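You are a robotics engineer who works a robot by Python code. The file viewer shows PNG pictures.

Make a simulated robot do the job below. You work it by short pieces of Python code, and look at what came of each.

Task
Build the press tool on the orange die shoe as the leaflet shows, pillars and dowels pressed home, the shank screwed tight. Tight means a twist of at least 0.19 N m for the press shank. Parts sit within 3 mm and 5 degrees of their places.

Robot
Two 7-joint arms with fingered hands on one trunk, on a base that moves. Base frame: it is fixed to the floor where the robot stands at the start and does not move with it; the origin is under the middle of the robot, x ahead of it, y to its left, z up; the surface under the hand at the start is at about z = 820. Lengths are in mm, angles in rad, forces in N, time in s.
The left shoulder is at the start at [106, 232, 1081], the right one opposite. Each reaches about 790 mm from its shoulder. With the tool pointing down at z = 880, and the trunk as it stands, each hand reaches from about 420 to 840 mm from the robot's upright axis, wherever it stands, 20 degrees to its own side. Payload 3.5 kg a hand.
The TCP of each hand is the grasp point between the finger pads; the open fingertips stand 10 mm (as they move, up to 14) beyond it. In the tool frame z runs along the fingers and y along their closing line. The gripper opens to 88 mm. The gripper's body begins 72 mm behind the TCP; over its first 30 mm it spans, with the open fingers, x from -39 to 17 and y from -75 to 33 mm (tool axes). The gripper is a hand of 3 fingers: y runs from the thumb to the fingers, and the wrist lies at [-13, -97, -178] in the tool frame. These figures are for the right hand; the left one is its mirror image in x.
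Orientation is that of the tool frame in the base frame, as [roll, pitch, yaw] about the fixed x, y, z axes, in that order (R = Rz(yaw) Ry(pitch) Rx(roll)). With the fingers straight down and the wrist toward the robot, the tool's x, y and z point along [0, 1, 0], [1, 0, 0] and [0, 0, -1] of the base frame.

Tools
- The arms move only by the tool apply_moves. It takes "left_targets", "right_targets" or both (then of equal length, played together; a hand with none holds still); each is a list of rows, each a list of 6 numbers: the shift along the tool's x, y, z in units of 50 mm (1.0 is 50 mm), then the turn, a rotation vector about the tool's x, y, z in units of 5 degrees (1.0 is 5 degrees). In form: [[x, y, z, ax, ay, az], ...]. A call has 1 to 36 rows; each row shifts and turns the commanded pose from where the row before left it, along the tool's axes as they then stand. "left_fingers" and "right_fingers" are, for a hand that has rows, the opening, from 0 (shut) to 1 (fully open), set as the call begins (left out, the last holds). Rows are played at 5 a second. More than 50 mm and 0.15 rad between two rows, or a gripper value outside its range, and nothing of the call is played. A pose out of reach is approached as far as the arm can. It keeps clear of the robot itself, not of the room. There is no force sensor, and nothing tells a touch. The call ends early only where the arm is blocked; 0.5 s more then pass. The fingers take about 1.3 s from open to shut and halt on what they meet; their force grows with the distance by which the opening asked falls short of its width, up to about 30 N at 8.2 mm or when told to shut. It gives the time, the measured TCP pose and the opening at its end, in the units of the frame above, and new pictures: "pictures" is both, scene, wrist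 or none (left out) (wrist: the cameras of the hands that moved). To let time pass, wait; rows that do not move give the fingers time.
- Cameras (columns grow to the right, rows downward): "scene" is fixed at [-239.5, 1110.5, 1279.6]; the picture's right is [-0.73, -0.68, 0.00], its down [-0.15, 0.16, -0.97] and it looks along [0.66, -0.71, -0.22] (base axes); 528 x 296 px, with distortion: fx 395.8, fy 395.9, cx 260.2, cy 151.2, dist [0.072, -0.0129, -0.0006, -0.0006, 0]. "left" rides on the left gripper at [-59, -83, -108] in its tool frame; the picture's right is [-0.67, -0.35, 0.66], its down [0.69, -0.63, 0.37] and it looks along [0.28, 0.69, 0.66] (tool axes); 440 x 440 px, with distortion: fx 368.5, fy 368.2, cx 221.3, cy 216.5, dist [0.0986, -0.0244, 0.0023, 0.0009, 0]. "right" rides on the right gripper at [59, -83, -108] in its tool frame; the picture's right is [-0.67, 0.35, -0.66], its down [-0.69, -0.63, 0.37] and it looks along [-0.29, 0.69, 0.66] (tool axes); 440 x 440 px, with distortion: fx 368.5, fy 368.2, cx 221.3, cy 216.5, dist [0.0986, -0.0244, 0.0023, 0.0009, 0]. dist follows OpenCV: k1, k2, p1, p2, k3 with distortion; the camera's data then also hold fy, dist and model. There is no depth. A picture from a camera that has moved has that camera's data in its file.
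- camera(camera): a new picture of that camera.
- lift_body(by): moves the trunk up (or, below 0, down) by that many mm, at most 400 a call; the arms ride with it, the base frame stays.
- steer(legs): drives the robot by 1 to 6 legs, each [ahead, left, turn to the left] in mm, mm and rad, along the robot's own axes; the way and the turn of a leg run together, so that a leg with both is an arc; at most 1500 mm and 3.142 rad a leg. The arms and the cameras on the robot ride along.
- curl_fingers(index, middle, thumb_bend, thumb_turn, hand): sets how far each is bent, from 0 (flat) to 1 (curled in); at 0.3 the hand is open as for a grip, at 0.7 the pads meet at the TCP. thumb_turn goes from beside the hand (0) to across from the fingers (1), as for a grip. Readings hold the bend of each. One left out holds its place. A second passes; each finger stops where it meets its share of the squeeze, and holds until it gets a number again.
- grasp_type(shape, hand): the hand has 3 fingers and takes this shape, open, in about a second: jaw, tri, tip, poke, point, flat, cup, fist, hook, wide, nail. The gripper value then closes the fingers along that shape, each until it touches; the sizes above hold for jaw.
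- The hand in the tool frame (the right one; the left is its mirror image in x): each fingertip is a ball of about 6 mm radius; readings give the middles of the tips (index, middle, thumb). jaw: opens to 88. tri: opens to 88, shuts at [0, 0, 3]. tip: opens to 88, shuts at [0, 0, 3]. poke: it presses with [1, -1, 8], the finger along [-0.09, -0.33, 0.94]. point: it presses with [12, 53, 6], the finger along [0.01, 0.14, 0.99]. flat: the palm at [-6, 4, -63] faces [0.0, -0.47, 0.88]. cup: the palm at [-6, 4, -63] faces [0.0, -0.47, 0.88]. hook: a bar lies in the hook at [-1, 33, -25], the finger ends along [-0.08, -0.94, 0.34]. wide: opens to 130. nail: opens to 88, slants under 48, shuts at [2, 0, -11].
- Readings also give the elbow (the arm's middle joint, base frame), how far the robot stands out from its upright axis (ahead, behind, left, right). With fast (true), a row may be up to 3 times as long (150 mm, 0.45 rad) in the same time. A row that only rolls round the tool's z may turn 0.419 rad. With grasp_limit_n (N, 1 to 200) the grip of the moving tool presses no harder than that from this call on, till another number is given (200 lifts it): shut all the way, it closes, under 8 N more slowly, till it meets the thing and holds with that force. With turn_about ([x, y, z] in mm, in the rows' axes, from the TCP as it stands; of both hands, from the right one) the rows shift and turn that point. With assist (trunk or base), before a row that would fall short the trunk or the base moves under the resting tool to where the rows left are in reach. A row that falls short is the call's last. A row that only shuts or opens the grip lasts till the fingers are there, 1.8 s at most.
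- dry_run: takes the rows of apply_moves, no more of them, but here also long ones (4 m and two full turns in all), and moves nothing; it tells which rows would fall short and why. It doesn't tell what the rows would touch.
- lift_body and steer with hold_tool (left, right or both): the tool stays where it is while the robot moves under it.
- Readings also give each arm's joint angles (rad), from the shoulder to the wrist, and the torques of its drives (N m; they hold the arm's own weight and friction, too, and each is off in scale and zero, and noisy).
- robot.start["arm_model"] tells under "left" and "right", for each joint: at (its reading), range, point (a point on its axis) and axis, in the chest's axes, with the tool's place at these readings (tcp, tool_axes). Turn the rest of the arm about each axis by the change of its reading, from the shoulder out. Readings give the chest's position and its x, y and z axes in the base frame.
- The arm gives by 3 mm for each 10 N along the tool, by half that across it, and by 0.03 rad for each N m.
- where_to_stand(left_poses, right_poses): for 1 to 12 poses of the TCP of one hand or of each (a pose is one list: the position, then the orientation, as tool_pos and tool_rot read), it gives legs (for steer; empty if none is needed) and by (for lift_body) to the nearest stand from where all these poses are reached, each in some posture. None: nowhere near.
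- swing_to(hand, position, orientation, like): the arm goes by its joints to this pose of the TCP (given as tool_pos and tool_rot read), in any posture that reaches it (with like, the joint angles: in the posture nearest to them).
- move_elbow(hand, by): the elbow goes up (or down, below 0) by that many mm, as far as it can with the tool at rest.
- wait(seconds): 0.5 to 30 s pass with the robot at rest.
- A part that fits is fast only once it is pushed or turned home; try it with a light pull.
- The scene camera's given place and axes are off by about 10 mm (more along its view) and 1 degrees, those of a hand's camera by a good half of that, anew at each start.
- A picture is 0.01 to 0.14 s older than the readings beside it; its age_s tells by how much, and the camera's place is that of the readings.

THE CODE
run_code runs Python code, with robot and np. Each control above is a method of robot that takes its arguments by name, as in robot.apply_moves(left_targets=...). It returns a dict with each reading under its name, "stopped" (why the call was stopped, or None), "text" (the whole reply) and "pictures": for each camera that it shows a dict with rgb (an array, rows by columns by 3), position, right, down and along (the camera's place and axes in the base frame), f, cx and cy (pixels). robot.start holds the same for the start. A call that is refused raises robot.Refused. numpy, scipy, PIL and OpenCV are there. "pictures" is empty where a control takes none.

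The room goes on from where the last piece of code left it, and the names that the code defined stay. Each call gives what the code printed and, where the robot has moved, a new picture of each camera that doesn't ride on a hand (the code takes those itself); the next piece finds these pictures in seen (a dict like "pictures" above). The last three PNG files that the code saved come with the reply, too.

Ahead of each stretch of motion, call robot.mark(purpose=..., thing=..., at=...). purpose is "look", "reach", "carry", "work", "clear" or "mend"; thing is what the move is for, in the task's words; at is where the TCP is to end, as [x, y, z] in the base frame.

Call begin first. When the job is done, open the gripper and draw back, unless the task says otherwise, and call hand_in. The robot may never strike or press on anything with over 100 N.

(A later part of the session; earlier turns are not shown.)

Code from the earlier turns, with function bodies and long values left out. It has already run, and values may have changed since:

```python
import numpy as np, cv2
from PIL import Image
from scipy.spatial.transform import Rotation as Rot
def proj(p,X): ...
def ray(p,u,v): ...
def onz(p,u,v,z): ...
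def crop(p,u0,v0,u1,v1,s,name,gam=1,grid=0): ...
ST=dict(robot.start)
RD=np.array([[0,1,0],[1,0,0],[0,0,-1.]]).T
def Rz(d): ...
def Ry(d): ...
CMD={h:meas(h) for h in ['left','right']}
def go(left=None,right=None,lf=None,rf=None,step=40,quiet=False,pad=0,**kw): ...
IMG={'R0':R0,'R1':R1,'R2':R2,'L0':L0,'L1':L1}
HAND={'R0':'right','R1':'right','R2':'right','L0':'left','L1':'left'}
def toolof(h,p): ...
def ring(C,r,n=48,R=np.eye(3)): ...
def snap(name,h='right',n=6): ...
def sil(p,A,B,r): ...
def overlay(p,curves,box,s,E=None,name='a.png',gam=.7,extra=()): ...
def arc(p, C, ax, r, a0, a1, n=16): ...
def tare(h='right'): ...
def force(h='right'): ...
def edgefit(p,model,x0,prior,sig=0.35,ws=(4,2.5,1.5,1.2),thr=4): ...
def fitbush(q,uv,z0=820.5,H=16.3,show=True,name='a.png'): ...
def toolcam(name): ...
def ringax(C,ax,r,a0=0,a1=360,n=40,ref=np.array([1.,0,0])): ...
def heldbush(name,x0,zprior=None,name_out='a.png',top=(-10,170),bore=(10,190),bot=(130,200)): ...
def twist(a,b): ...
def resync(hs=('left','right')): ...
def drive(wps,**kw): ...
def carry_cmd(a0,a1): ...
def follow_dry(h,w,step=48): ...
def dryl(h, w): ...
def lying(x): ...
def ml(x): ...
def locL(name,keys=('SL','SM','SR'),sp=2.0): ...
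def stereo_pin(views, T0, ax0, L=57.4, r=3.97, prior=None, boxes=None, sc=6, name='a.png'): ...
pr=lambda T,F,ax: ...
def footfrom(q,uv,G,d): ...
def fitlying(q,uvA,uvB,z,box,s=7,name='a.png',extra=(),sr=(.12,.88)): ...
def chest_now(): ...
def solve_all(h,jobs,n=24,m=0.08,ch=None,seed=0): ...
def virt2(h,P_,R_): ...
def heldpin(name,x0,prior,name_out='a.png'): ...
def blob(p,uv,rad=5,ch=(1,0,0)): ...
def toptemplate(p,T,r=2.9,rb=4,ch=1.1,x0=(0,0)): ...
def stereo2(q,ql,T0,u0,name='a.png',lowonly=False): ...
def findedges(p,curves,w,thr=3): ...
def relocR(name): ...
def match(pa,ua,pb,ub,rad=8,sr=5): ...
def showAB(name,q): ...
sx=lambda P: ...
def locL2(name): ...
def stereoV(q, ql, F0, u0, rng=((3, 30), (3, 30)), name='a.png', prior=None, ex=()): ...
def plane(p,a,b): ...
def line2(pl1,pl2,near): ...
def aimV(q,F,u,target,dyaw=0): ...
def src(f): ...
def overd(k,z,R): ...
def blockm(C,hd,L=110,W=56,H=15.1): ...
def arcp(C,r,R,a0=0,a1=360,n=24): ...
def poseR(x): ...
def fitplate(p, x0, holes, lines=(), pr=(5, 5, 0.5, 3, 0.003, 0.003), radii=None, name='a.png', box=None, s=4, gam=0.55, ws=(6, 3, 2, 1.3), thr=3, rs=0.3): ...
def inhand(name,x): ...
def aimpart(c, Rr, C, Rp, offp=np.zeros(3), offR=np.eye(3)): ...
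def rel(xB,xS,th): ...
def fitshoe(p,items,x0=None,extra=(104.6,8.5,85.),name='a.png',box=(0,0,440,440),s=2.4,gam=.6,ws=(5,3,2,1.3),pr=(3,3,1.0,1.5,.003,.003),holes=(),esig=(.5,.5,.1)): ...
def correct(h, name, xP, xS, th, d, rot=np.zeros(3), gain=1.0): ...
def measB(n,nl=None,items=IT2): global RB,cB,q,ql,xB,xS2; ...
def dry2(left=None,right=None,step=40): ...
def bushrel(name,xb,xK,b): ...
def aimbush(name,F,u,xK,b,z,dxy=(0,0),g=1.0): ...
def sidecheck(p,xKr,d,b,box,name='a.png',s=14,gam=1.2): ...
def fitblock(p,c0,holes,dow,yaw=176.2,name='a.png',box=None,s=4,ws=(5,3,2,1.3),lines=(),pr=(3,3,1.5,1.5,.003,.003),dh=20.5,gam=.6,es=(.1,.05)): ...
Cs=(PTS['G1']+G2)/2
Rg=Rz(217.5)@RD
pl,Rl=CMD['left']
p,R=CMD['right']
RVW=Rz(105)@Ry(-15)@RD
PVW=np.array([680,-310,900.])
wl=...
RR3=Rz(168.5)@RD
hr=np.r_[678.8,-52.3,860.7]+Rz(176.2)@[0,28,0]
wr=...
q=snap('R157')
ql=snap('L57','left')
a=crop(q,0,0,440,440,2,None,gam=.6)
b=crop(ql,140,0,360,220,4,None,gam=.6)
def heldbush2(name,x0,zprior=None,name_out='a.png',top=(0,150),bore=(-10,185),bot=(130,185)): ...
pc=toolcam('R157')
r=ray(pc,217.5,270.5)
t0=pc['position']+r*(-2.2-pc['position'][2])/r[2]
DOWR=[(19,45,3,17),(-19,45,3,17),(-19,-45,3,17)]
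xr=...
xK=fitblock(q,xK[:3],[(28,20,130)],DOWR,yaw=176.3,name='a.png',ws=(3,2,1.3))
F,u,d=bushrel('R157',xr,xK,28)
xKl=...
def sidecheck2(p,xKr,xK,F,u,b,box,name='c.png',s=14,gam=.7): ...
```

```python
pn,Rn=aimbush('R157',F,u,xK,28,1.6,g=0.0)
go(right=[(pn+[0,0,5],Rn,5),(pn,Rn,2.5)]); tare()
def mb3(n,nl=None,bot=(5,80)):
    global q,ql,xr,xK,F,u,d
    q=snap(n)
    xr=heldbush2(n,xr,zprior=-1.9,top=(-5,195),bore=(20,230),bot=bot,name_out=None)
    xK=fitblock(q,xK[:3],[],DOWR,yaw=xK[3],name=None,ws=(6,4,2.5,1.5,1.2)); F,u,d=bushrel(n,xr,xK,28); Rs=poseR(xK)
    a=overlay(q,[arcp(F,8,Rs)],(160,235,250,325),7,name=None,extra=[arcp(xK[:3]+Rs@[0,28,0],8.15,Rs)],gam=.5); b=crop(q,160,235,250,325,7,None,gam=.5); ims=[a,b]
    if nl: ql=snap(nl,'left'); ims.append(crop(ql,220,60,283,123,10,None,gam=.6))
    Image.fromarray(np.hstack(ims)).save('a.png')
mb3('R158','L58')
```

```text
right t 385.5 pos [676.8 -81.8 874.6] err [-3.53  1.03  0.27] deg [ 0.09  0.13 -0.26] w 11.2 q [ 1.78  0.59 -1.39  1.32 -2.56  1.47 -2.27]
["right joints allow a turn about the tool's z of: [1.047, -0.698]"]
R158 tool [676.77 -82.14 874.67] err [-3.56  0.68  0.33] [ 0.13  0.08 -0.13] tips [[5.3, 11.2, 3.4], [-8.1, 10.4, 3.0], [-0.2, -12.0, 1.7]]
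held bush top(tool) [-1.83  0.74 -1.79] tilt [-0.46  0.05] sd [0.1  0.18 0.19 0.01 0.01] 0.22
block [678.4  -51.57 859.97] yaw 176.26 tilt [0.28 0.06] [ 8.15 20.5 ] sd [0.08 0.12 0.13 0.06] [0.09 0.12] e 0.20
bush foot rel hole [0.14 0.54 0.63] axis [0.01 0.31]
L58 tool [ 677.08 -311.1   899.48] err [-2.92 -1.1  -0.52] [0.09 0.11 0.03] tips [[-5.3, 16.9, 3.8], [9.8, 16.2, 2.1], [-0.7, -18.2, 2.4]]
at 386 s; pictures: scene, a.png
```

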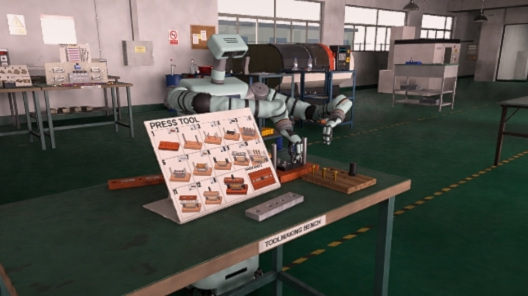

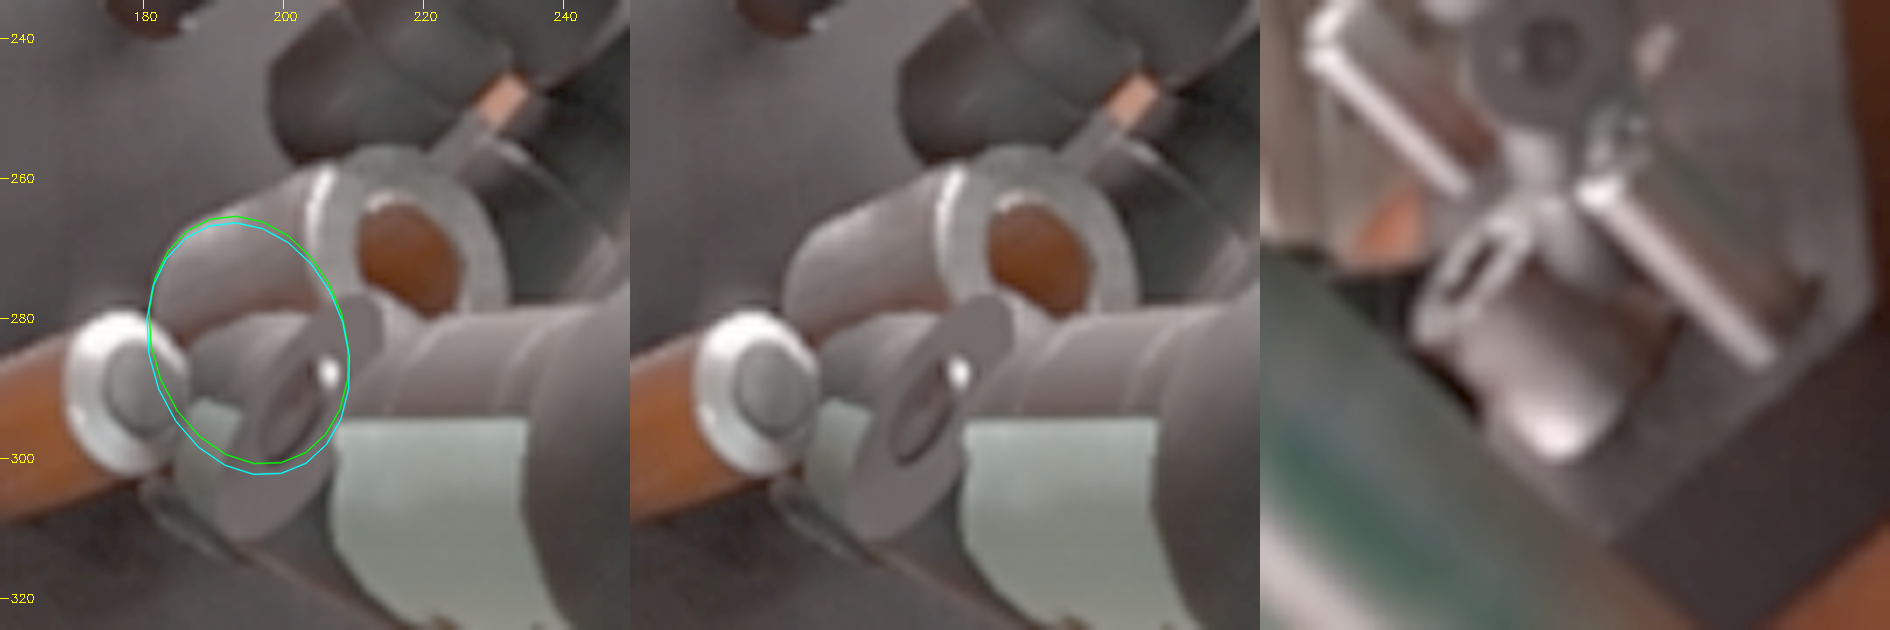

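```python
p,R=CMD['right']; Rs=poseR(xK)
go(right=[(p+Rs@[-0.1,-0.55,-0.4],R,0.9),(p+Rs@[-0.1,-0.6,-2.8],R,0.9)]); force()
mb3('R159','L59',bot=(70,80))
```

```text
right t 386.5 pos [678.4 -81.5 874.6] err [-2.07  0.72  3.06] deg [ 0.09  0.13 -0.26] w 11.3 q [ 1.77  0.6  -1.4   1.33 -2.56  1.47 -2.27]
["right joints allow a turn about the tool's z of: [1.047, -0.698]"]
force on thing ~ [ 0.6  2.1 -2.6] dtau [-2.04  0.78 -1.21 -0.42  0.14  0.4  -0.1 ]
R159 tool [678.49 -80.93 874.46] err [-1.97  1.29  2.92] [ 0.21  0.16 -0.1 ] tips [[5.3, 11.2, 3.4], [-8.1, 10.4, 3.0], [-0.2, -12.0, 1.7]]
held bush top(tool) [-1.6   1.22 -1.87] tilt [-0.73 -0.25] sd [0.11 0.18 0.2  0.   0.01] 0.16
block [679.26 -51.39 861.03] yaw 176.24 tilt [0.37 0.05] [ 8.15 20.5 ] sd [0.08 0.11 0.12 0.06] [0.09 0.12] e 0.19
bush foot rel hole [-0.23 -0.46 -0.52] axis [0.25 0.53]
L59 tool [ 677.26 -311.28  899.52] err [-2.74 -1.28 -0.48] [0.11 0.12 0.03] tips [[-5.3, 16.9, 3.8], [9.8, 16.2, 2.1], [-0.7, -18.2, 2.4]]
at 386 s; pictures: scene, a.png
```

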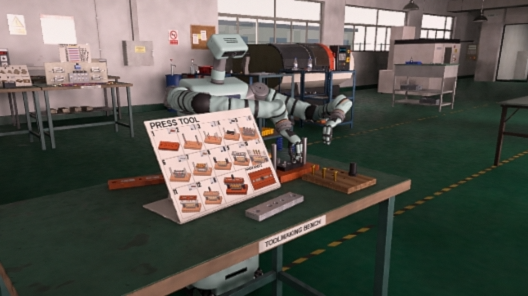

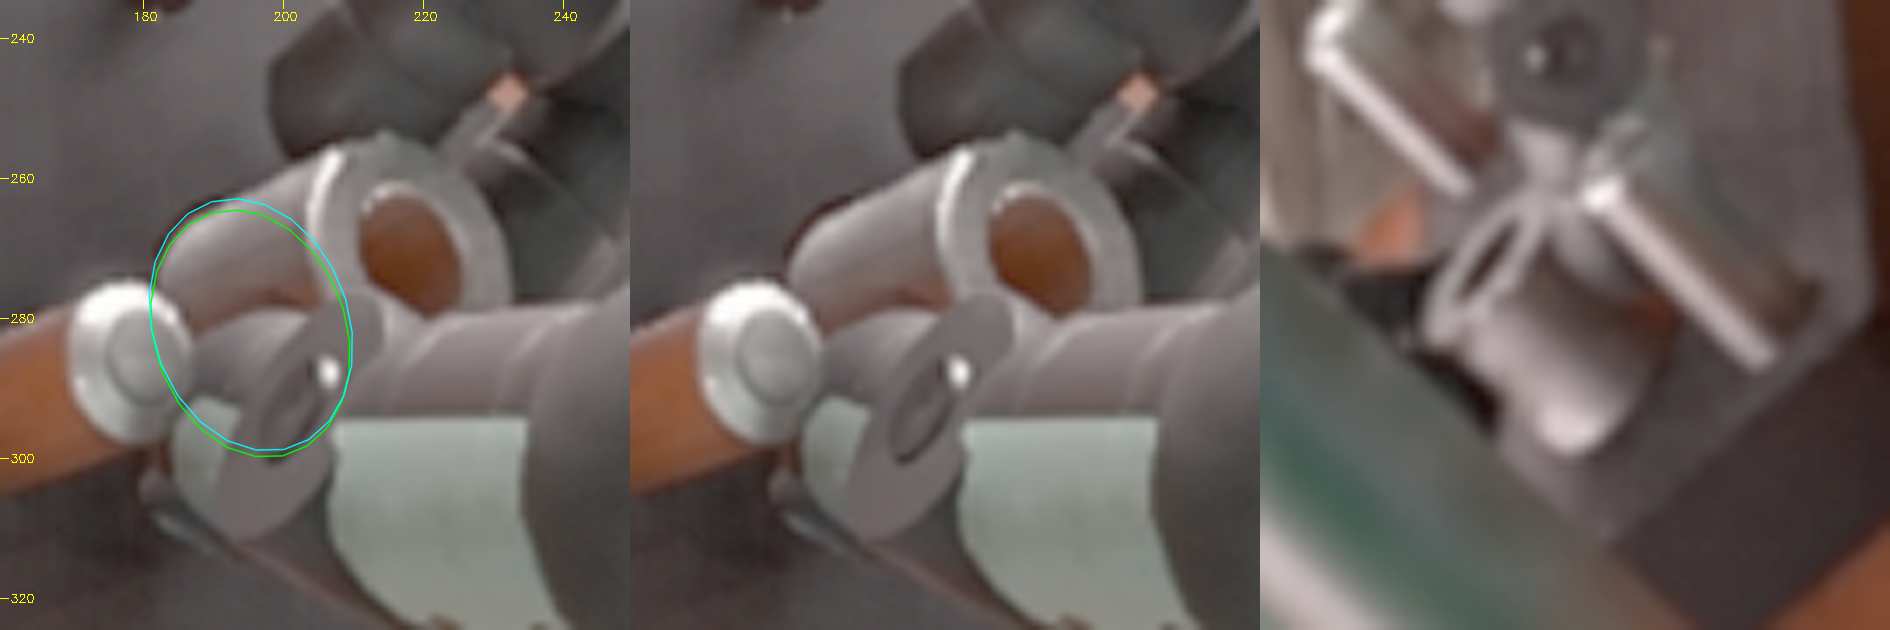

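```python
p,R=CMD['right']
go(right=[(p+Rs@[0.1,0.5,0.3],R,0.9),(p+Rs@[0.15,0.8,0],R,0.9)]); force()
mb3('R160','L60',bot=(70,80))
```

```text
right t 387.1 pos [678.6 -81.1 872.2] err [-1.67  1.91  0.67] deg [ 0.09  0.13 -0.26] w 10.8 q [ 1.77  0.59 -1.4   1.33 -2.56  1.47 -2.26]
["right joints allow a turn about the tool's z of: [1.047, -0.698]"]
force on thing ~ [-0.1  1.3 -0.5] dtau [-0.68  1.01 -0.41 -0.22 -0.04  0.08 -0.04]
R160 tool [678.39 -81.41 872.95] err [-1.88  1.6   1.42] [ 0.19  0.08 -0.14] tips [[5.3, 11.2, 3.4], [-8.1, 10.4, 3.0], [-0.2, -12.0, 1.7]]
held bush top(tool) [-1.94  0.94 -1.85] tilt [1.46 0.01] sd [0.1  0.18 0.2  0.   0.01] 0.18
block [679.17 -51.62 861.32] yaw 176.26 tilt [0.29 0.07] [ 8.15 20.5 ] sd [0.08 0.11 0.12 0.06] [0.08 0.12] e 0.22
bush foot rel hole [-0.42  0.1  -2.37] axis [-0.22 -1.54]
L60 tool [ 677.09 -310.97  899.59] err [-2.91 -0.97 -0.41] [0.09 0.11 0.02] tips [[-5.3, 16.9, 3.8], [9.8, 16.2, 2.1], [-0.7, -18.2, 2.4]]
at 387 s; pictures: scene, a.png
```

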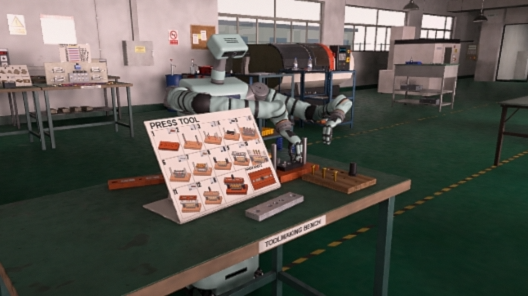

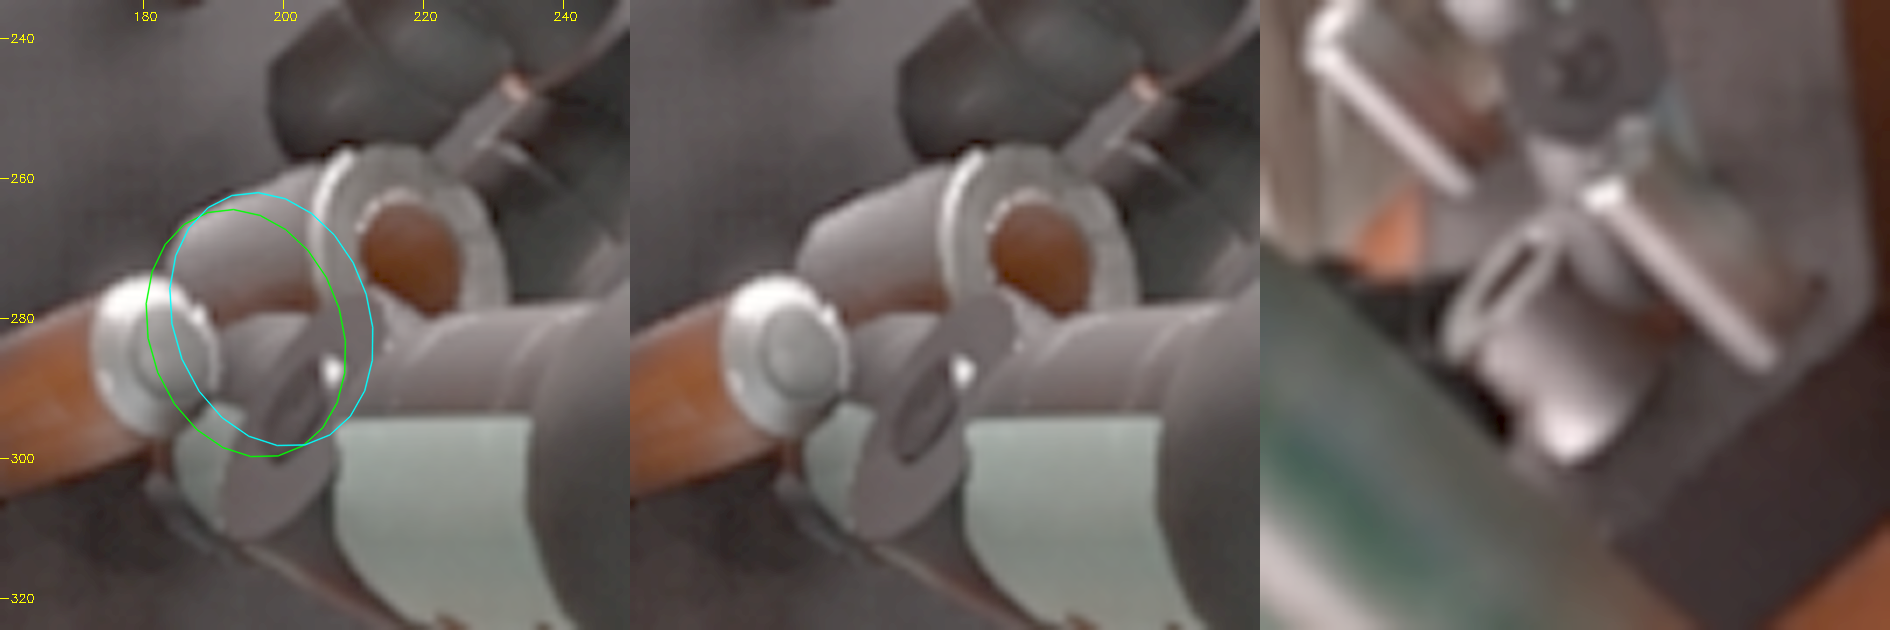

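```python
p,R=CMD['right']
robot.mark(purpose="clear",thing="bush",at=[679,-80,900])
go(right=[(p,R),(p,R)],rf=0.25,quiet=True)
q=snap('R161'); crop(q,130,220,270,360,6,'a.png',gam=.55)
wr=[(p+[0,1,28],R,14),((730,-85,912),Rz(185)@RD),((790,-120,890),Rz(210)@RD),(np.r_[Cs[:2],862],Rg,20),(np.r_[Cs[:2],829],Rg,20)]
print(dry2(None,wr))
C2=np.array([951,206,829.]); print(np.degrees(np.arctan2(38,82)))
for yaw in (115,295):
    print(yaw,solve_all('right',[(C2,Rz(yaw)@RD),(C2+[0,0,70],Rz(yaw)@RD)]))
```

```text
["right joints allow a turn about the tool's z of: [1.047, -0.698]"]
R161 tool [678.18 -81.44 871.9 ] err [-2.09  1.57  0.37] [ 0.17  0.14 -0.15] tips [[5.7, 16.8, 3.4], [-9.1, 16.8, 2.6], [-0.4, -17.3, 1.9]]
(14, 'every row is in reach\nright fingertips at the last pose, as now bent (base frame): [[795.0, -147.0, 827.0], [786.0, -136.0, 827.0], [819.0, -123.0, 828.0]]')
24.863696571751866
115 [[array([ 1.  ,  1.5 , -0.94,  2.35,  1.61, -2.15,  2.85]), array([ 0.6 ,  1.22, -0.4 ,  2.33,  2.72,  2.63, -2.4 ]), array([ 0.55,  0.02,  0.31,  2.33,  0.62, -2.78,  1.62]), array([ 2.29,  1.4 , -2.49,  2.34, -2.61,  1.49, -1.11]), array([0.55, 0.02, 0.3 , 2.33, 1.32, 2.78, 2.32])], [array([ 2.47,  1.56, -2.4 ,  2.38, -2.51,  1.68, -1.41]), array([ 0.95, -0.27,  0.61,  2.37, -0.01, -2.52,  0.91]), array([ 2.22,  1.63, -2.11,  2.39,  1.69, -1.81,  2.76])]]
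295 [[array([ 0.95,  1.43, -0.78,  1.63, -1.61,  1.92,  0.74]), array([ 0.9 ,  1.41, -0.72,  1.63,  2.76, -1.95, -1.13])], [array([ 1.17,  1.55, -0.92,  1.66, -1.51,  1.99,  0.74]), array([ 2.04,  0.08,  2.05,  1.67, -0.7 , -2.75, -2.3 ])]]
at 388 s; pictures: scene, a.png
```

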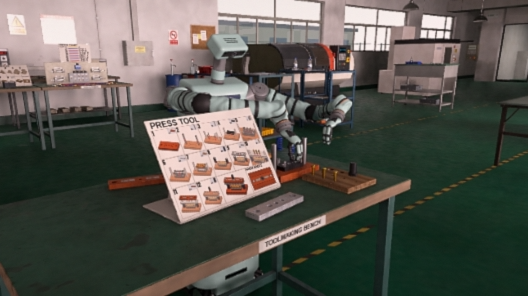

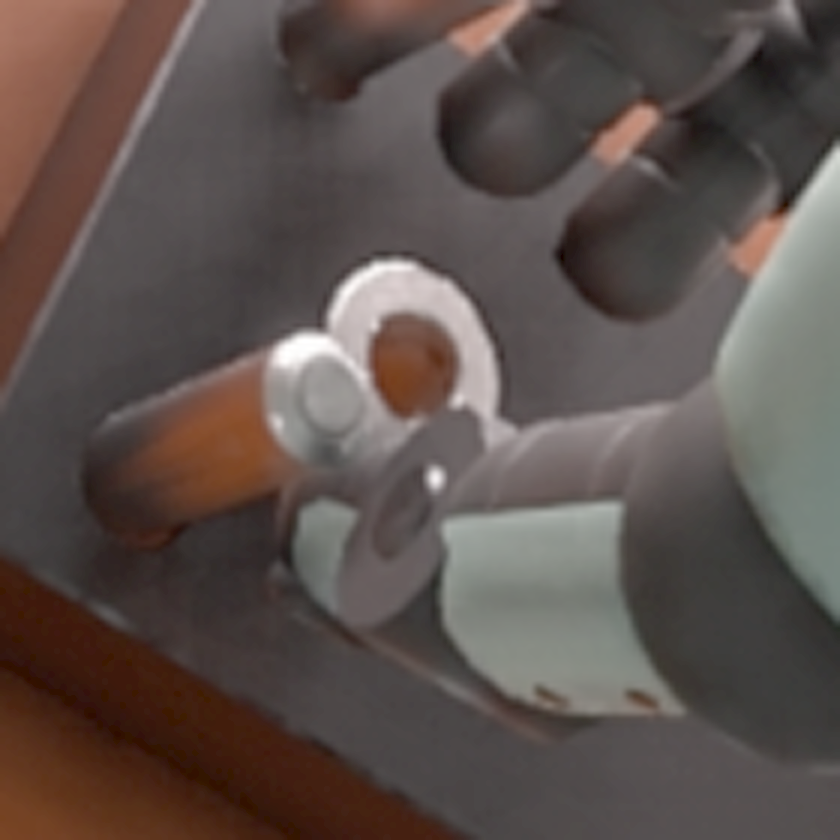

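```python
robot.mark(purpose="reach",thing="guide strip",at=[807,-133,829])
go(right=wr[:1],quiet=True)
go(right=wr[1:4],rf=0.42)
q=snap('R162')
def stripm(C,hd,L=106,W=16):
    R=Rz(hd); c=np.array([[W/2,L/2,0],[-W/2,L/2,0],[-W/2,-L/2,0],[W/2,-L/2,0],[W/2,L/2,0]])
    return [np.array(C)+np.linspace(c[i],c[i+1],10)@R.T for i in range(4)]+[ring(np.array(C)+R@[0,b,0],4.2) for b in(-45,45)]
overlay(q,stripm(Cs,217.5),(0,0,440,440),2.4,name='a.png',gam=.8);
```

```text
["right joints allow a turn about the tool's z of: [1.047, -0.698]"]
right t 392.0 pos [ 804.2 -132.4  864.3] err [-3.12  1.05  2.3 ] deg [ 0.3   0.27 -0.5 ] w 36.2 q [ 1.65  0.82 -1.32  1.86 -2.34  1.14 -2.71]
["right joints allow a turn about the tool's z of: [6.283, -0.175]"]
R162 tool [ 804.38 -132.8   863.49] err [-2.94  0.65  1.49] [ 0.33  0.4  -0.43] tips [[4.6, 25.0, 3.0], [-8.9, 24.9, 2.9], [0.0, -25.5, 1.9]]
at 392 s; pictures: scene, a.png
```

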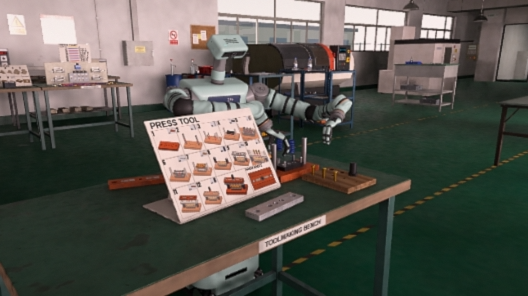

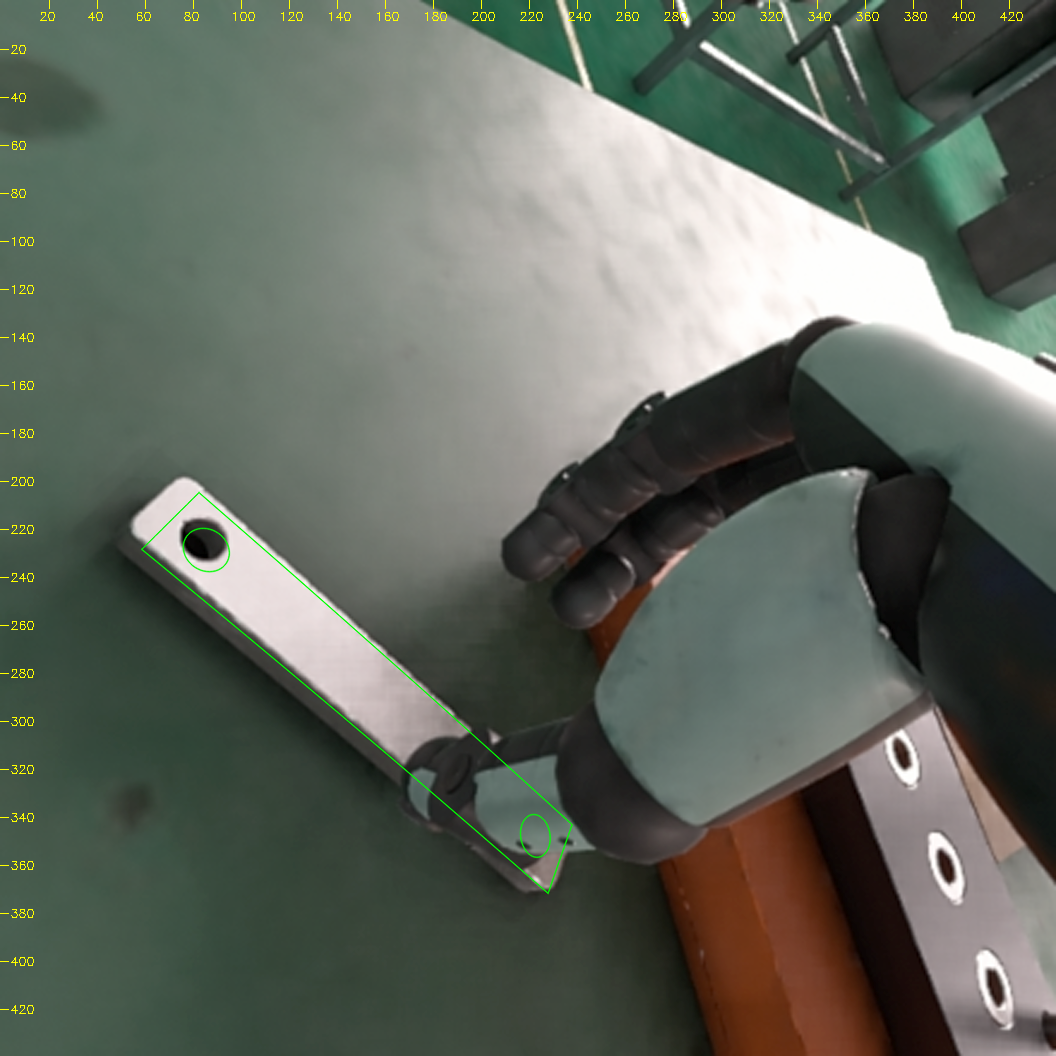

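```python
def fitstrip(p,x0,far=(50,-5),near=(50,-5),bot=(50,-5),dims=(16,8,110,4.3),dsig=(.5,.7,1,.2),pr=(5,5,.5,3,.003,.003),name='a.png',ws=(5,3,2,1.3),s=5,extra=(),gam=.8,box=None,hole=True):
    x0=np.r_[x0[:6],dims]
    def m(x):
        R=poseR(x); C=x[:3]; W,th,L,r=x[6:]; ln=lambda a,b,n=12:C+np.linspace(np.array(a,float),np.array(b,float),n)@R.T
        out=[arcp(C+R@[0,45,0],r,R,0,345)] if hole else []
        out+=[ln((-W/2+3,L/2-.2,0),(W/2-3,L/2-.2,0),6)]
        if far: out.append(ln((W/2-.1,far[0],-.2),(W/2-.1,far[1],-.2)))
        if near: out.append(ln((-W/2+.2,near[0],0),(-W/2+.2,near[1],0)))
        if bot: out.append(ln((-W/2,bot[0],-th+.3),(-W/2,bot[1],-th+.3)))
        for f in extra: out.append(ln(*f(W,th,L)))
        return out
    x,sd,E,e=edgefit(p,m,x0,lambda x:np.r_[(x[:6]-x0[:6])/np.array(pr),(x[6:]-x0[6:])/np.array(dsig)],ws=ws,thr=3)
    print('strip',x[:3],'yaw %.2f'%x[3],'tilt',np.degrees(x[4:6]),'dims',x[6:],'sd',sd[:4].round(2),np.degrees(sd[4:6]).round(2),'e %.2f'%e)
    if name:
        U=proj(p,np.vstack(m(x)))
        if box is None: box=(max(0,int(U[:,0].min())-15),max(0,int(U[:,1].min())-15),min(440,int(U[:,0].max())+15),min(440,int(U[:,1].max())+15))
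        overlay(p,m(x),box,s,E,name=name,gam=gam)
    return x
h0=onz(q,84.5,224,828.3); xT=fitstrip(q,np.r_[h0-Rz(217.5)@[0,45,0],217.5,0,0],far=(50,-15),near=(50,-12),bot=(50,-20))
P_,R_t=toolof('right',IMG['R162']); inhand('R162',xT)
```

```text
strip [ 807.71 -135.21  828.39] yaw 216.93 tilt [0.   0.03] dims [ 16.26   7.72 112.03   4.29] sd [0.26 0.16 0.49 0.13] [0.17 0.17] e 0.12
in tool [ 4.23 -1.28 35.06] rel [0.1  0.48 0.14]
at 392 s; pictures: a.png
```

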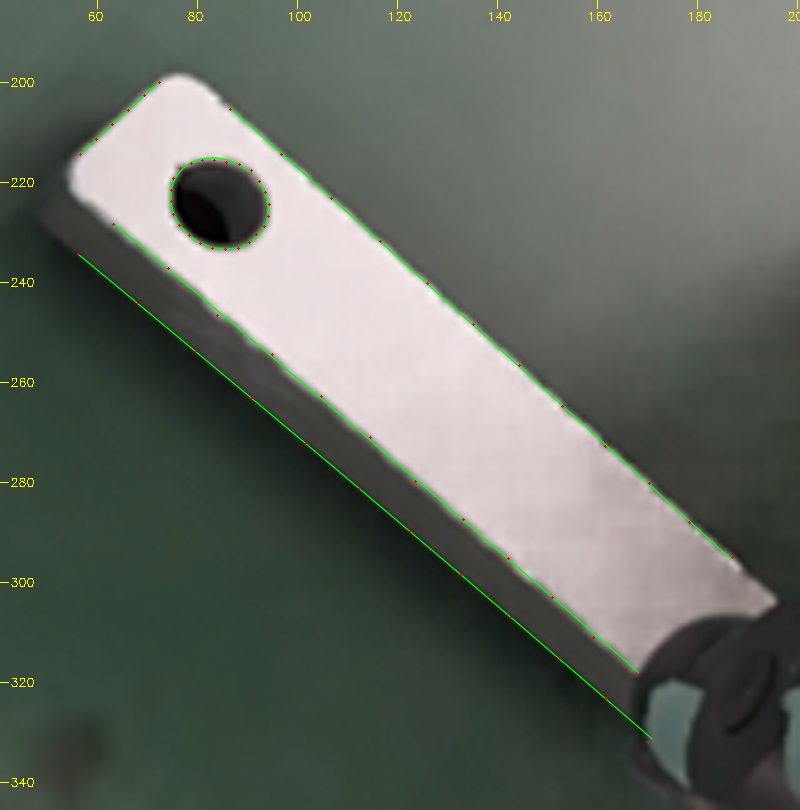

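```python
p,R=CMD['right']
Rn=Rz(-0.1)@R
pg=p+R_t@np.array([4.23+1.2,-1.28-0.3,0])+[0,0,-32.0]
go(right=[(pg+[0,0,8],Rn,12),(pg,Rn,4)],rf=0.3); tare()
q=snap('R163'); P_,R_t=toolof('right',IMG['R163'])
xT=fitstrip(q,xT,far=(50,8),near=(50,12),bot=(50,12),dims=xT[6:],dsig=(.05,.1,.1,.05),pr=(5,5,1.5,3,.003,.003)); inhand('R163',xT)
go(right=[(pg+[0,0,-3],Rn,1.5)]); force(); print(ST['right_fingertips'])
q=snap('R164'); P_,R_t=toolof('right',IMG['R164'])
xT=fitstrip(q,xT,far=(50,8),near=(50,12),bot=(50,12),dims=xT[6:],dsig=(.05,.1,.1,.05),pr=(5,5,1.5,3,.003,.003),box=(90,160,290,360)); inhand('R164',xT)
```

```text
right t 393.3 pos [ 809.3 -136.3  830.8] err [-2.56  0.53  0.85] deg [ 0.3   0.27 -0.4 ] w 27.8 q [ 1.6   0.79 -1.35  1.87 -2.43  1.11 -2.65]
["right joints allow a turn about the tool's z of: [6.283, -0.175]"]
R163 tool [ 810.28 -136.27  831.49] err [-1.57  0.55  1.54] [ 0.32  0.34 -0.41] tips [[5.6, 19.5, 3.1], [-8.6, 18.9, 3.0], [-0.1, -19.8, 1.7]]
strip [ 807.69 -135.22  828.37] yaw 216.61 tilt [ 0.03 -0.01] dims [ 16.24   7.76 112.03   4.37] sd [0.34 0.19 0.47 0.19] [0.17 0.16] e 0.16
in tool [-2.37  1.43  3.15] rel [0.11 0.44 0.38]
right t 394.0 pos [ 809.8 -135.7  829.6] err [-2.06  1.13  2.65] deg [ 0.23  0.36 -0.4 ] w 28.0 q [ 1.59  0.79 -1.36  1.86 -2.43  1.11 -2.65]
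["right joints allow a turn about the tool's z of: [6.283, -0.175]"]
force on thing ~ [-0.2 -1.4 -4.3] dtau [-1.36 -1.45 -1.34 -0.18  0.29  0.21 -0.1 ]
[[5.6, 19.5, 3.1], [-8.6, 18.9, 3.0], [-0.1, -19.8, 1.7]]
R164 tool [ 810.01 -136.76  828.97] err [-1.85  0.06  2.02] [ 0.33  0.38 -0.34] tips [[5.6, 19.5, 3.1], [-8.6, 18.9, 3.0], [-0.1, -19.8, 1.7]]
strip [ 807.54 -135.84  827.13] yaw 216.96 tilt [ 0.12 -0.09] dims [ 16.2    7.85 112.04   4.4 ] sd [0.33 0.19 0.46 0.18] [0.17 0.16] e 0.14
in tool [-2.21  1.41  1.85] rel [0.25 0.46 0.09]
at 394 s; pictures: scene, a.png
```

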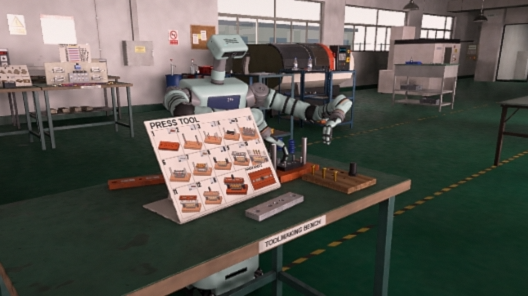

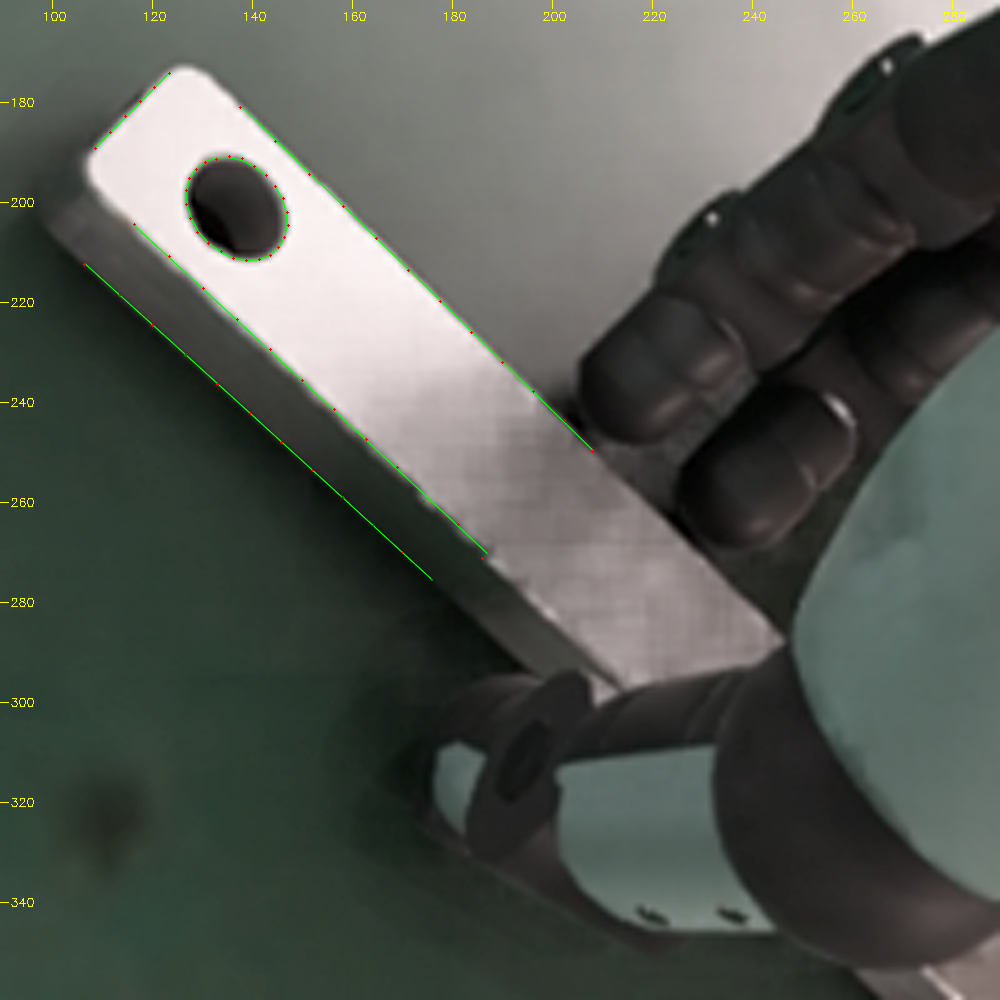

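```python
p,R=CMD['right']
robot.mark(purpose="carry",thing="guide strip",at=[698,-53,880])
go(right=[(p,R)],rf=0.11,grasp_limit_n=12); print(ST['right_fingertips']); force()
def mstrip(n,name='a.png',pr=(3,3,1.0,3,.03,.05),box=(90,150,300,360),far=(50,10),near=(50,14),bot=(50,14),extra=()):
    global q,xT,cT,RT_,P_,R_t
    q=snap(n); P_,R_t=toolof('right',IMG[n]); Rp=R_t@RT_; yaw=np.degrees(np.arctan2(Rp[1,0],Rp[0,0]))%360; rv=Rot.from_matrix(Rp@Rz(-yaw)).as_rotvec()
    xT=fitstrip(q,np.r_[P_+R_t@cT,yaw,rv[:2]],far=far,near=near,bot=bot,dims=SD,dsig=(.03,.05,.05,.05),pr=pr,box=box,name=name,extra=extra,s=4.5); cT,RT_=inhand(n,xT)
SD=(16.23,7.8,112.03,4.36); cT,RT_=inhand('R164',xT)
mstrip('R165',name='b.png',pr=(3,3,.3,3,.01,.01))
go(right=[(p+[0,0,12],R,4)]); print(ST['right_fingertips'])
mstrip('R166')
```

```text
right t 394.7 pos [ 809.8 -135.9  829.7] err [-2.06  0.93  2.75] deg [ 0.23  0.36 -0.4 ] w 18.1 q [ 1.6   0.79 -1.36  1.86 -2.43  1.11 -2.65]
["right joints allow a turn about the tool's z of: [6.283, -0.175]"]
[[4.7, 13.9, 2.8], [-8.5, 12.0, 3.0], [0.2, -16.7, 2.2]]
force on thing ~ [-1.  -0.7 -4.9] dtau [-2.05 -0.96 -1.38 -0.6   0.16  0.3  -0.18]
in tool [-2.21  1.41  1.85] rel [0.25 0.46 0.09]
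R165 tool [ 809.86 -137.    829.12] err [-2.   -0.17  2.17] [ 0.33  0.36 -0.33] tips [[4.7, 13.9, 2.8], [-8.5, 12.0, 3.0], [0.2, -16.7, 2.2]]
strip [ 808.77 -134.75  827.25] yaw 216.67 tilt [ 0.56 -0.32] dims [ 16.23   7.82 112.03   4.37] sd [0.18 0.12 0.26 0.34] [0.36 0.38] e 0.11
in tool [-2.43 -0.49  1.88] rel [0.68 0.22 0.4 ]
right t 395.9 pos [ 809.8 -134.9  841. ] err [-2.06  1.93  2.05] deg [ 0.3   0.27 -0.4 ] w 12.4 q [ 1.62  0.8  -1.35  1.87 -2.41  1.12 -2.66]
["right joints allow a turn about the tool's z of: [6.283, -0.175]"]
[[5.1, 10.8, 2.9], [-8.8, 11.4, 3.3], [0.2, -13.3, 2.1]]
R166 tool [ 811.31 -134.96  839.16] err [-0.54  1.86  0.21] [ 0.41  0.38 -0.38] tips [[5.1, 10.8, 2.9], [-8.8, 11.4, 3.3], [0.2, -13.3, 2.1]]
strip [ 810.24 -133.22  836.79] yaw 216.48 tilt [ 0.04 -3.23] dims [ 16.22   7.8  112.02   4.43] sd [0.33 0.25 0.53 0.56] [0.58 0.51] e 0.09
in tool [-2.02 -0.2   2.38] rel [2.67 2.45 0.53]
at 396 s; pictures: scene, b.png, a.png
```

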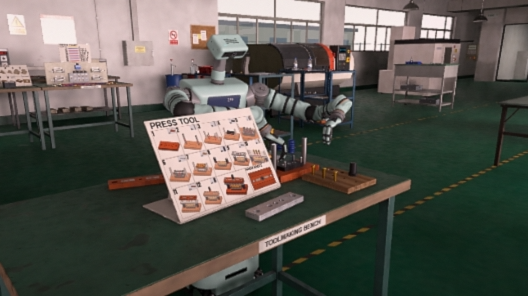

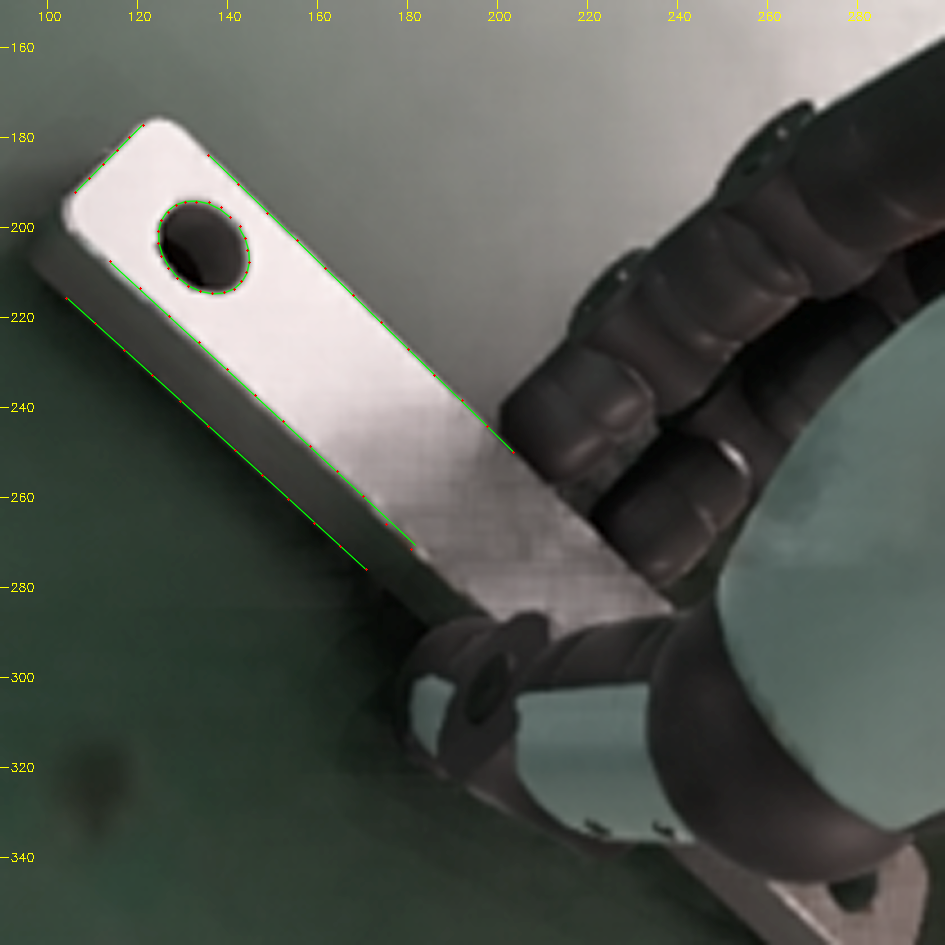

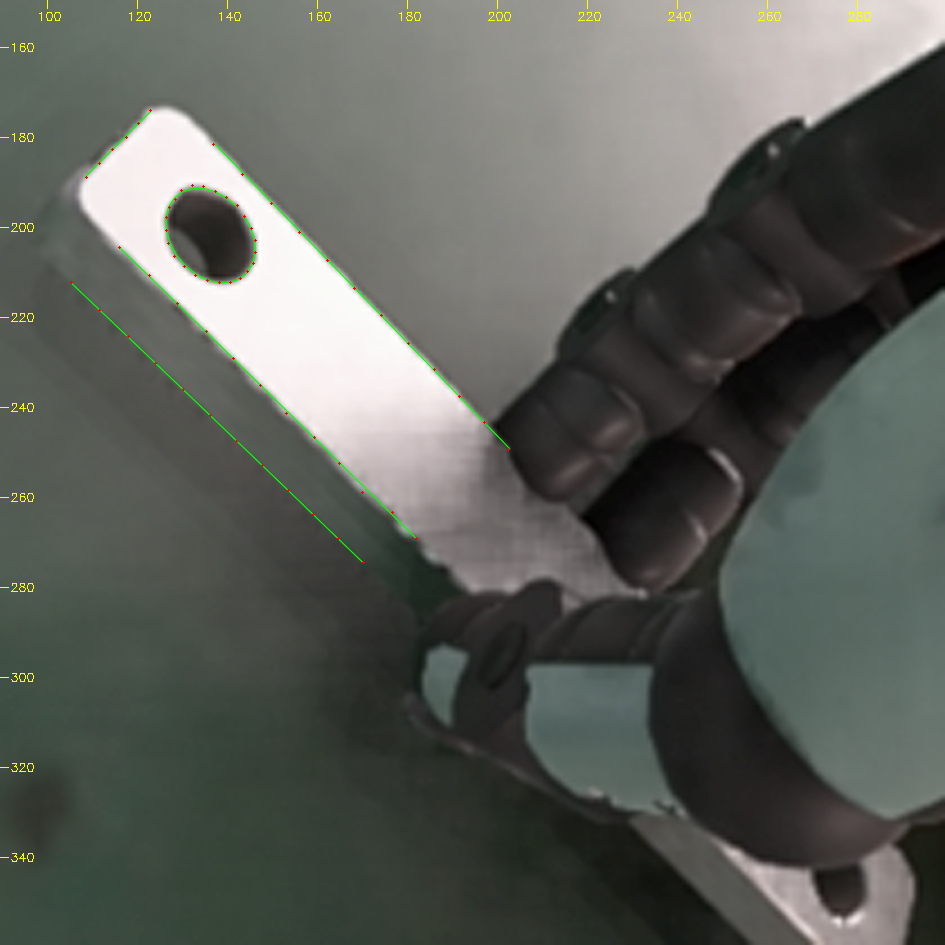

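```python
def fitstrip(p,x0,far=(50,-5),near=(50,-5),bot=(50,-5),dims=(16,8,110,4.3),dsig=(.5,.7,1,.2),pr=(5,5,.5,3,.003,.003),name='a.png',ws=(5,3,2,1.3),s=5,extra=(),gam=.8,box=None,hole=True,h2=None):
    x0=np.r_[x0[:6],dims]
    def m(x):
        R=poseR(x); C=x[:3]; W,th,L,r=x[6:]; ln=lambda a,b,n=12:C+np.linspace(np.array(a,float),np.array(b,float),n)@R.T
        out=[arcp(C+R@[0,45,0],r,R,0,345)] if hole else []
        if h2: out.append(arcp(C+R@[0,-45,0],r,R,*h2,14))
        out+=[ln((-W/2+3,L/2-.2,0),(W/2-3,L/2-.2,0),6)]
        if far: out.append(ln((W/2-.1,far[0],-.2),(W/2-.1,far[1],-.2)))
        if near: out.append(ln((-W/2+.2,near[0],0),(-W/2+.2,near[1],0)))
        if bot: out.append(ln((-W/2,bot[0],-th+.3),(-W/2,bot[1],-th+.3)))
        for f in extra: out.append(ln(*f(W,th,L)))
        return out
    x,sd,E,e=edgefit(p,m,x0,lambda x:np.r_[(x[:6]-x0[:6])/np.array(pr),(x[6:]-x0[6:])/np.array(dsig)],ws=ws,thr=3)
    print('strip',x[:3],'yaw %.2f'%x[3],'tilt',np.degrees(x[4:6]),'dims',x[6:],'sd',sd[:4].round(2),np.degrees(sd[4:6]).round(2),'e %.2f'%e)
    if name:
        U=proj(p,np.vstack(m(x)))
        if box is None: box=(max(0,int(U[:,0].min())-15),max(0,int(U[:,1].min())-15),min(440,int(U[:,0].max())+15),min(440,int(U[:,1].max())+15))
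        overlay(p,m(x),box,s,E,name=name,gam=gam)
    return x
EX=[lambda W,th,L:((-W/2+3,-L/2+.1,-.2),(W/2-3,-L/2+.1,-.2),6),lambda W,th,L:((-W/2+.2,-34,0),(-W/2+.2,-51,0),8),lambda W,th,L:((-W/2,-34,-th+.3),(-W/2,-51,-th+.3),8)]
def mstrip(n,name='a.png',pr=(3,3,1.0,3,.05,.05),box=(90,150,320,390),far=(50,10),near=(50,14),bot=(50,14),extra=EX,h2=(130,330),new=True):
    global q,xT,cT,RT_,P_,R_t
    if new: q=snap(n)
    P_,R_t=toolof('right',IMG[n]); Rp=R_t@RT_; yaw=np.degrees(np.arctan2(Rp[1,0],Rp[0,0]))%360; rv=Rot.from_matrix(Rp@Rz(-yaw)).as_rotvec()
    xT=fitstrip(q,np.r_[P_+R_t@cT,yaw,rv[:2]],far=far,near=near,bot=bot,dims=SD,dsig=(.03,.05,.05,.05),pr=pr,box=box,name=name,extra=extra,s=4.2,h2=h2); cT,RT_=inhand(n,xT)
mstrip('R166',new=False,name='b.png')
K0=np.r_[678.8,-52.0,860.7]; OFFP=np.array([-2.2,1.3,1.2]); OFFR=Rot.from_rotvec(np.radians([0.2,0.15,-0.25])).as_matrix()
pc,Rc=aimpart(cT,RT_,K0+Rz(176.25)@[19,0,20.5+8+7],Rz(176.25),OFFP,OFFR)
p,R=CMD['right']
wp=[((805,-128,875),None,20),((775,-65,905),Rc,30),(pc+[45,-3,6],Rc,30),(pc,Rc,18)]
print(follow_dry('right',wp))
```

```text
strip [ 810.21 -133.13  836.8 ] yaw 215.85 tilt [ 0.27 -2.27] dims [ 16.22   7.8  112.05   4.41] sd [0.2  0.09 0.26 0.18] [0.22 0.35] e 0.17
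in tool [-2.11 -0.23  2.37] rel [2.05 1.69 1.17]
(14, 'every row is in reach\nright fingertips at the last pose, as now bent (base frame): [[649.0, -58.0, 896.0], [650.0, -44.0, 897.0], [673.0, -54.0, 897.0]]')
at 396 s; pictures: scene, b.png
```

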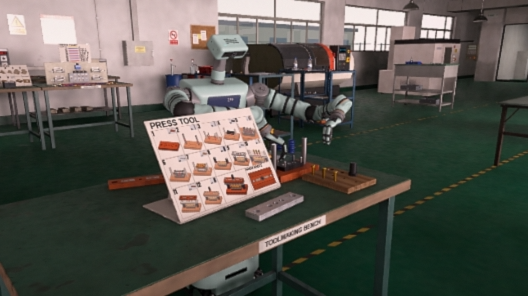

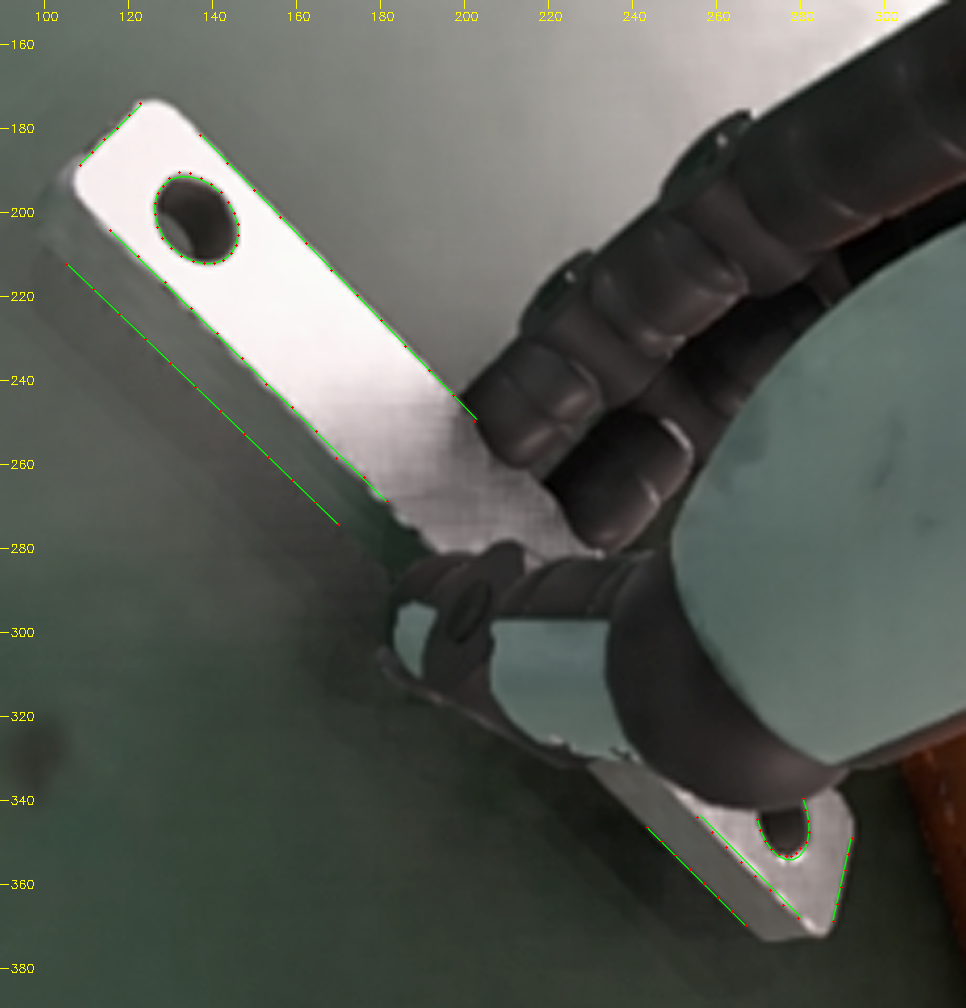

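```python
go(right=wp); tare()
mstrip('R167',name='b.png'); ql=snap('L61','left')
a=crop(q,0,0,440,440,2,None,gam=.6); b=crop(ql,170,0,317,147,6,None,gam=.6)
Image.fromarray(np.hstack([a,b[:880,:880]])).save('a.png'); print(ST['right_fingertips'])
```

```text
right t 399.2 pos [660.7 -52.7 899. ] err [-1.09  1.52  1.68] deg [ 0.15  0.04 -0.29] w 12.6 q [ 1.78  0.68 -1.36  1.32 -2.46  1.35 -2.47]
["right joints allow a turn about the tool's z of: [1.222, -0.349]"]
R167 tool [660.96 -52.32 899.87] err [-0.83  1.91  2.56] [ 0.22 -0.03 -0.27] tips [[4.9, 10.0, 3.2], [-8.9, 9.9, 3.1], [-0.3, -13.5, 2.0]]
strip [661.84 -50.53 897.77] yaw 176.13 tilt [-0.71  0.42] dims [ 16.22   7.8  112.08   4.37] sd [0.22 0.08 0.26 0.19] [0.24 0.32] e 0.15
in tool [-1.76 -0.86  2.13] rel [1.49 2.44 1.29]
L61 tool [ 676.98 -310.91  899.47] err [-3.02 -0.91 -0.53] [0.08 0.12 0.03] tips [[-5.3, 16.9, 3.8], [9.8, 16.2, 2.1], [-0.7, -18.2, 2.4]]
[[4.9, 10.0, 3.2], [-8.9, 9.9, 3.1], [-0.3, -13.5, 2.0]]
at 399 s; pictures: scene, b.png, a.png
```

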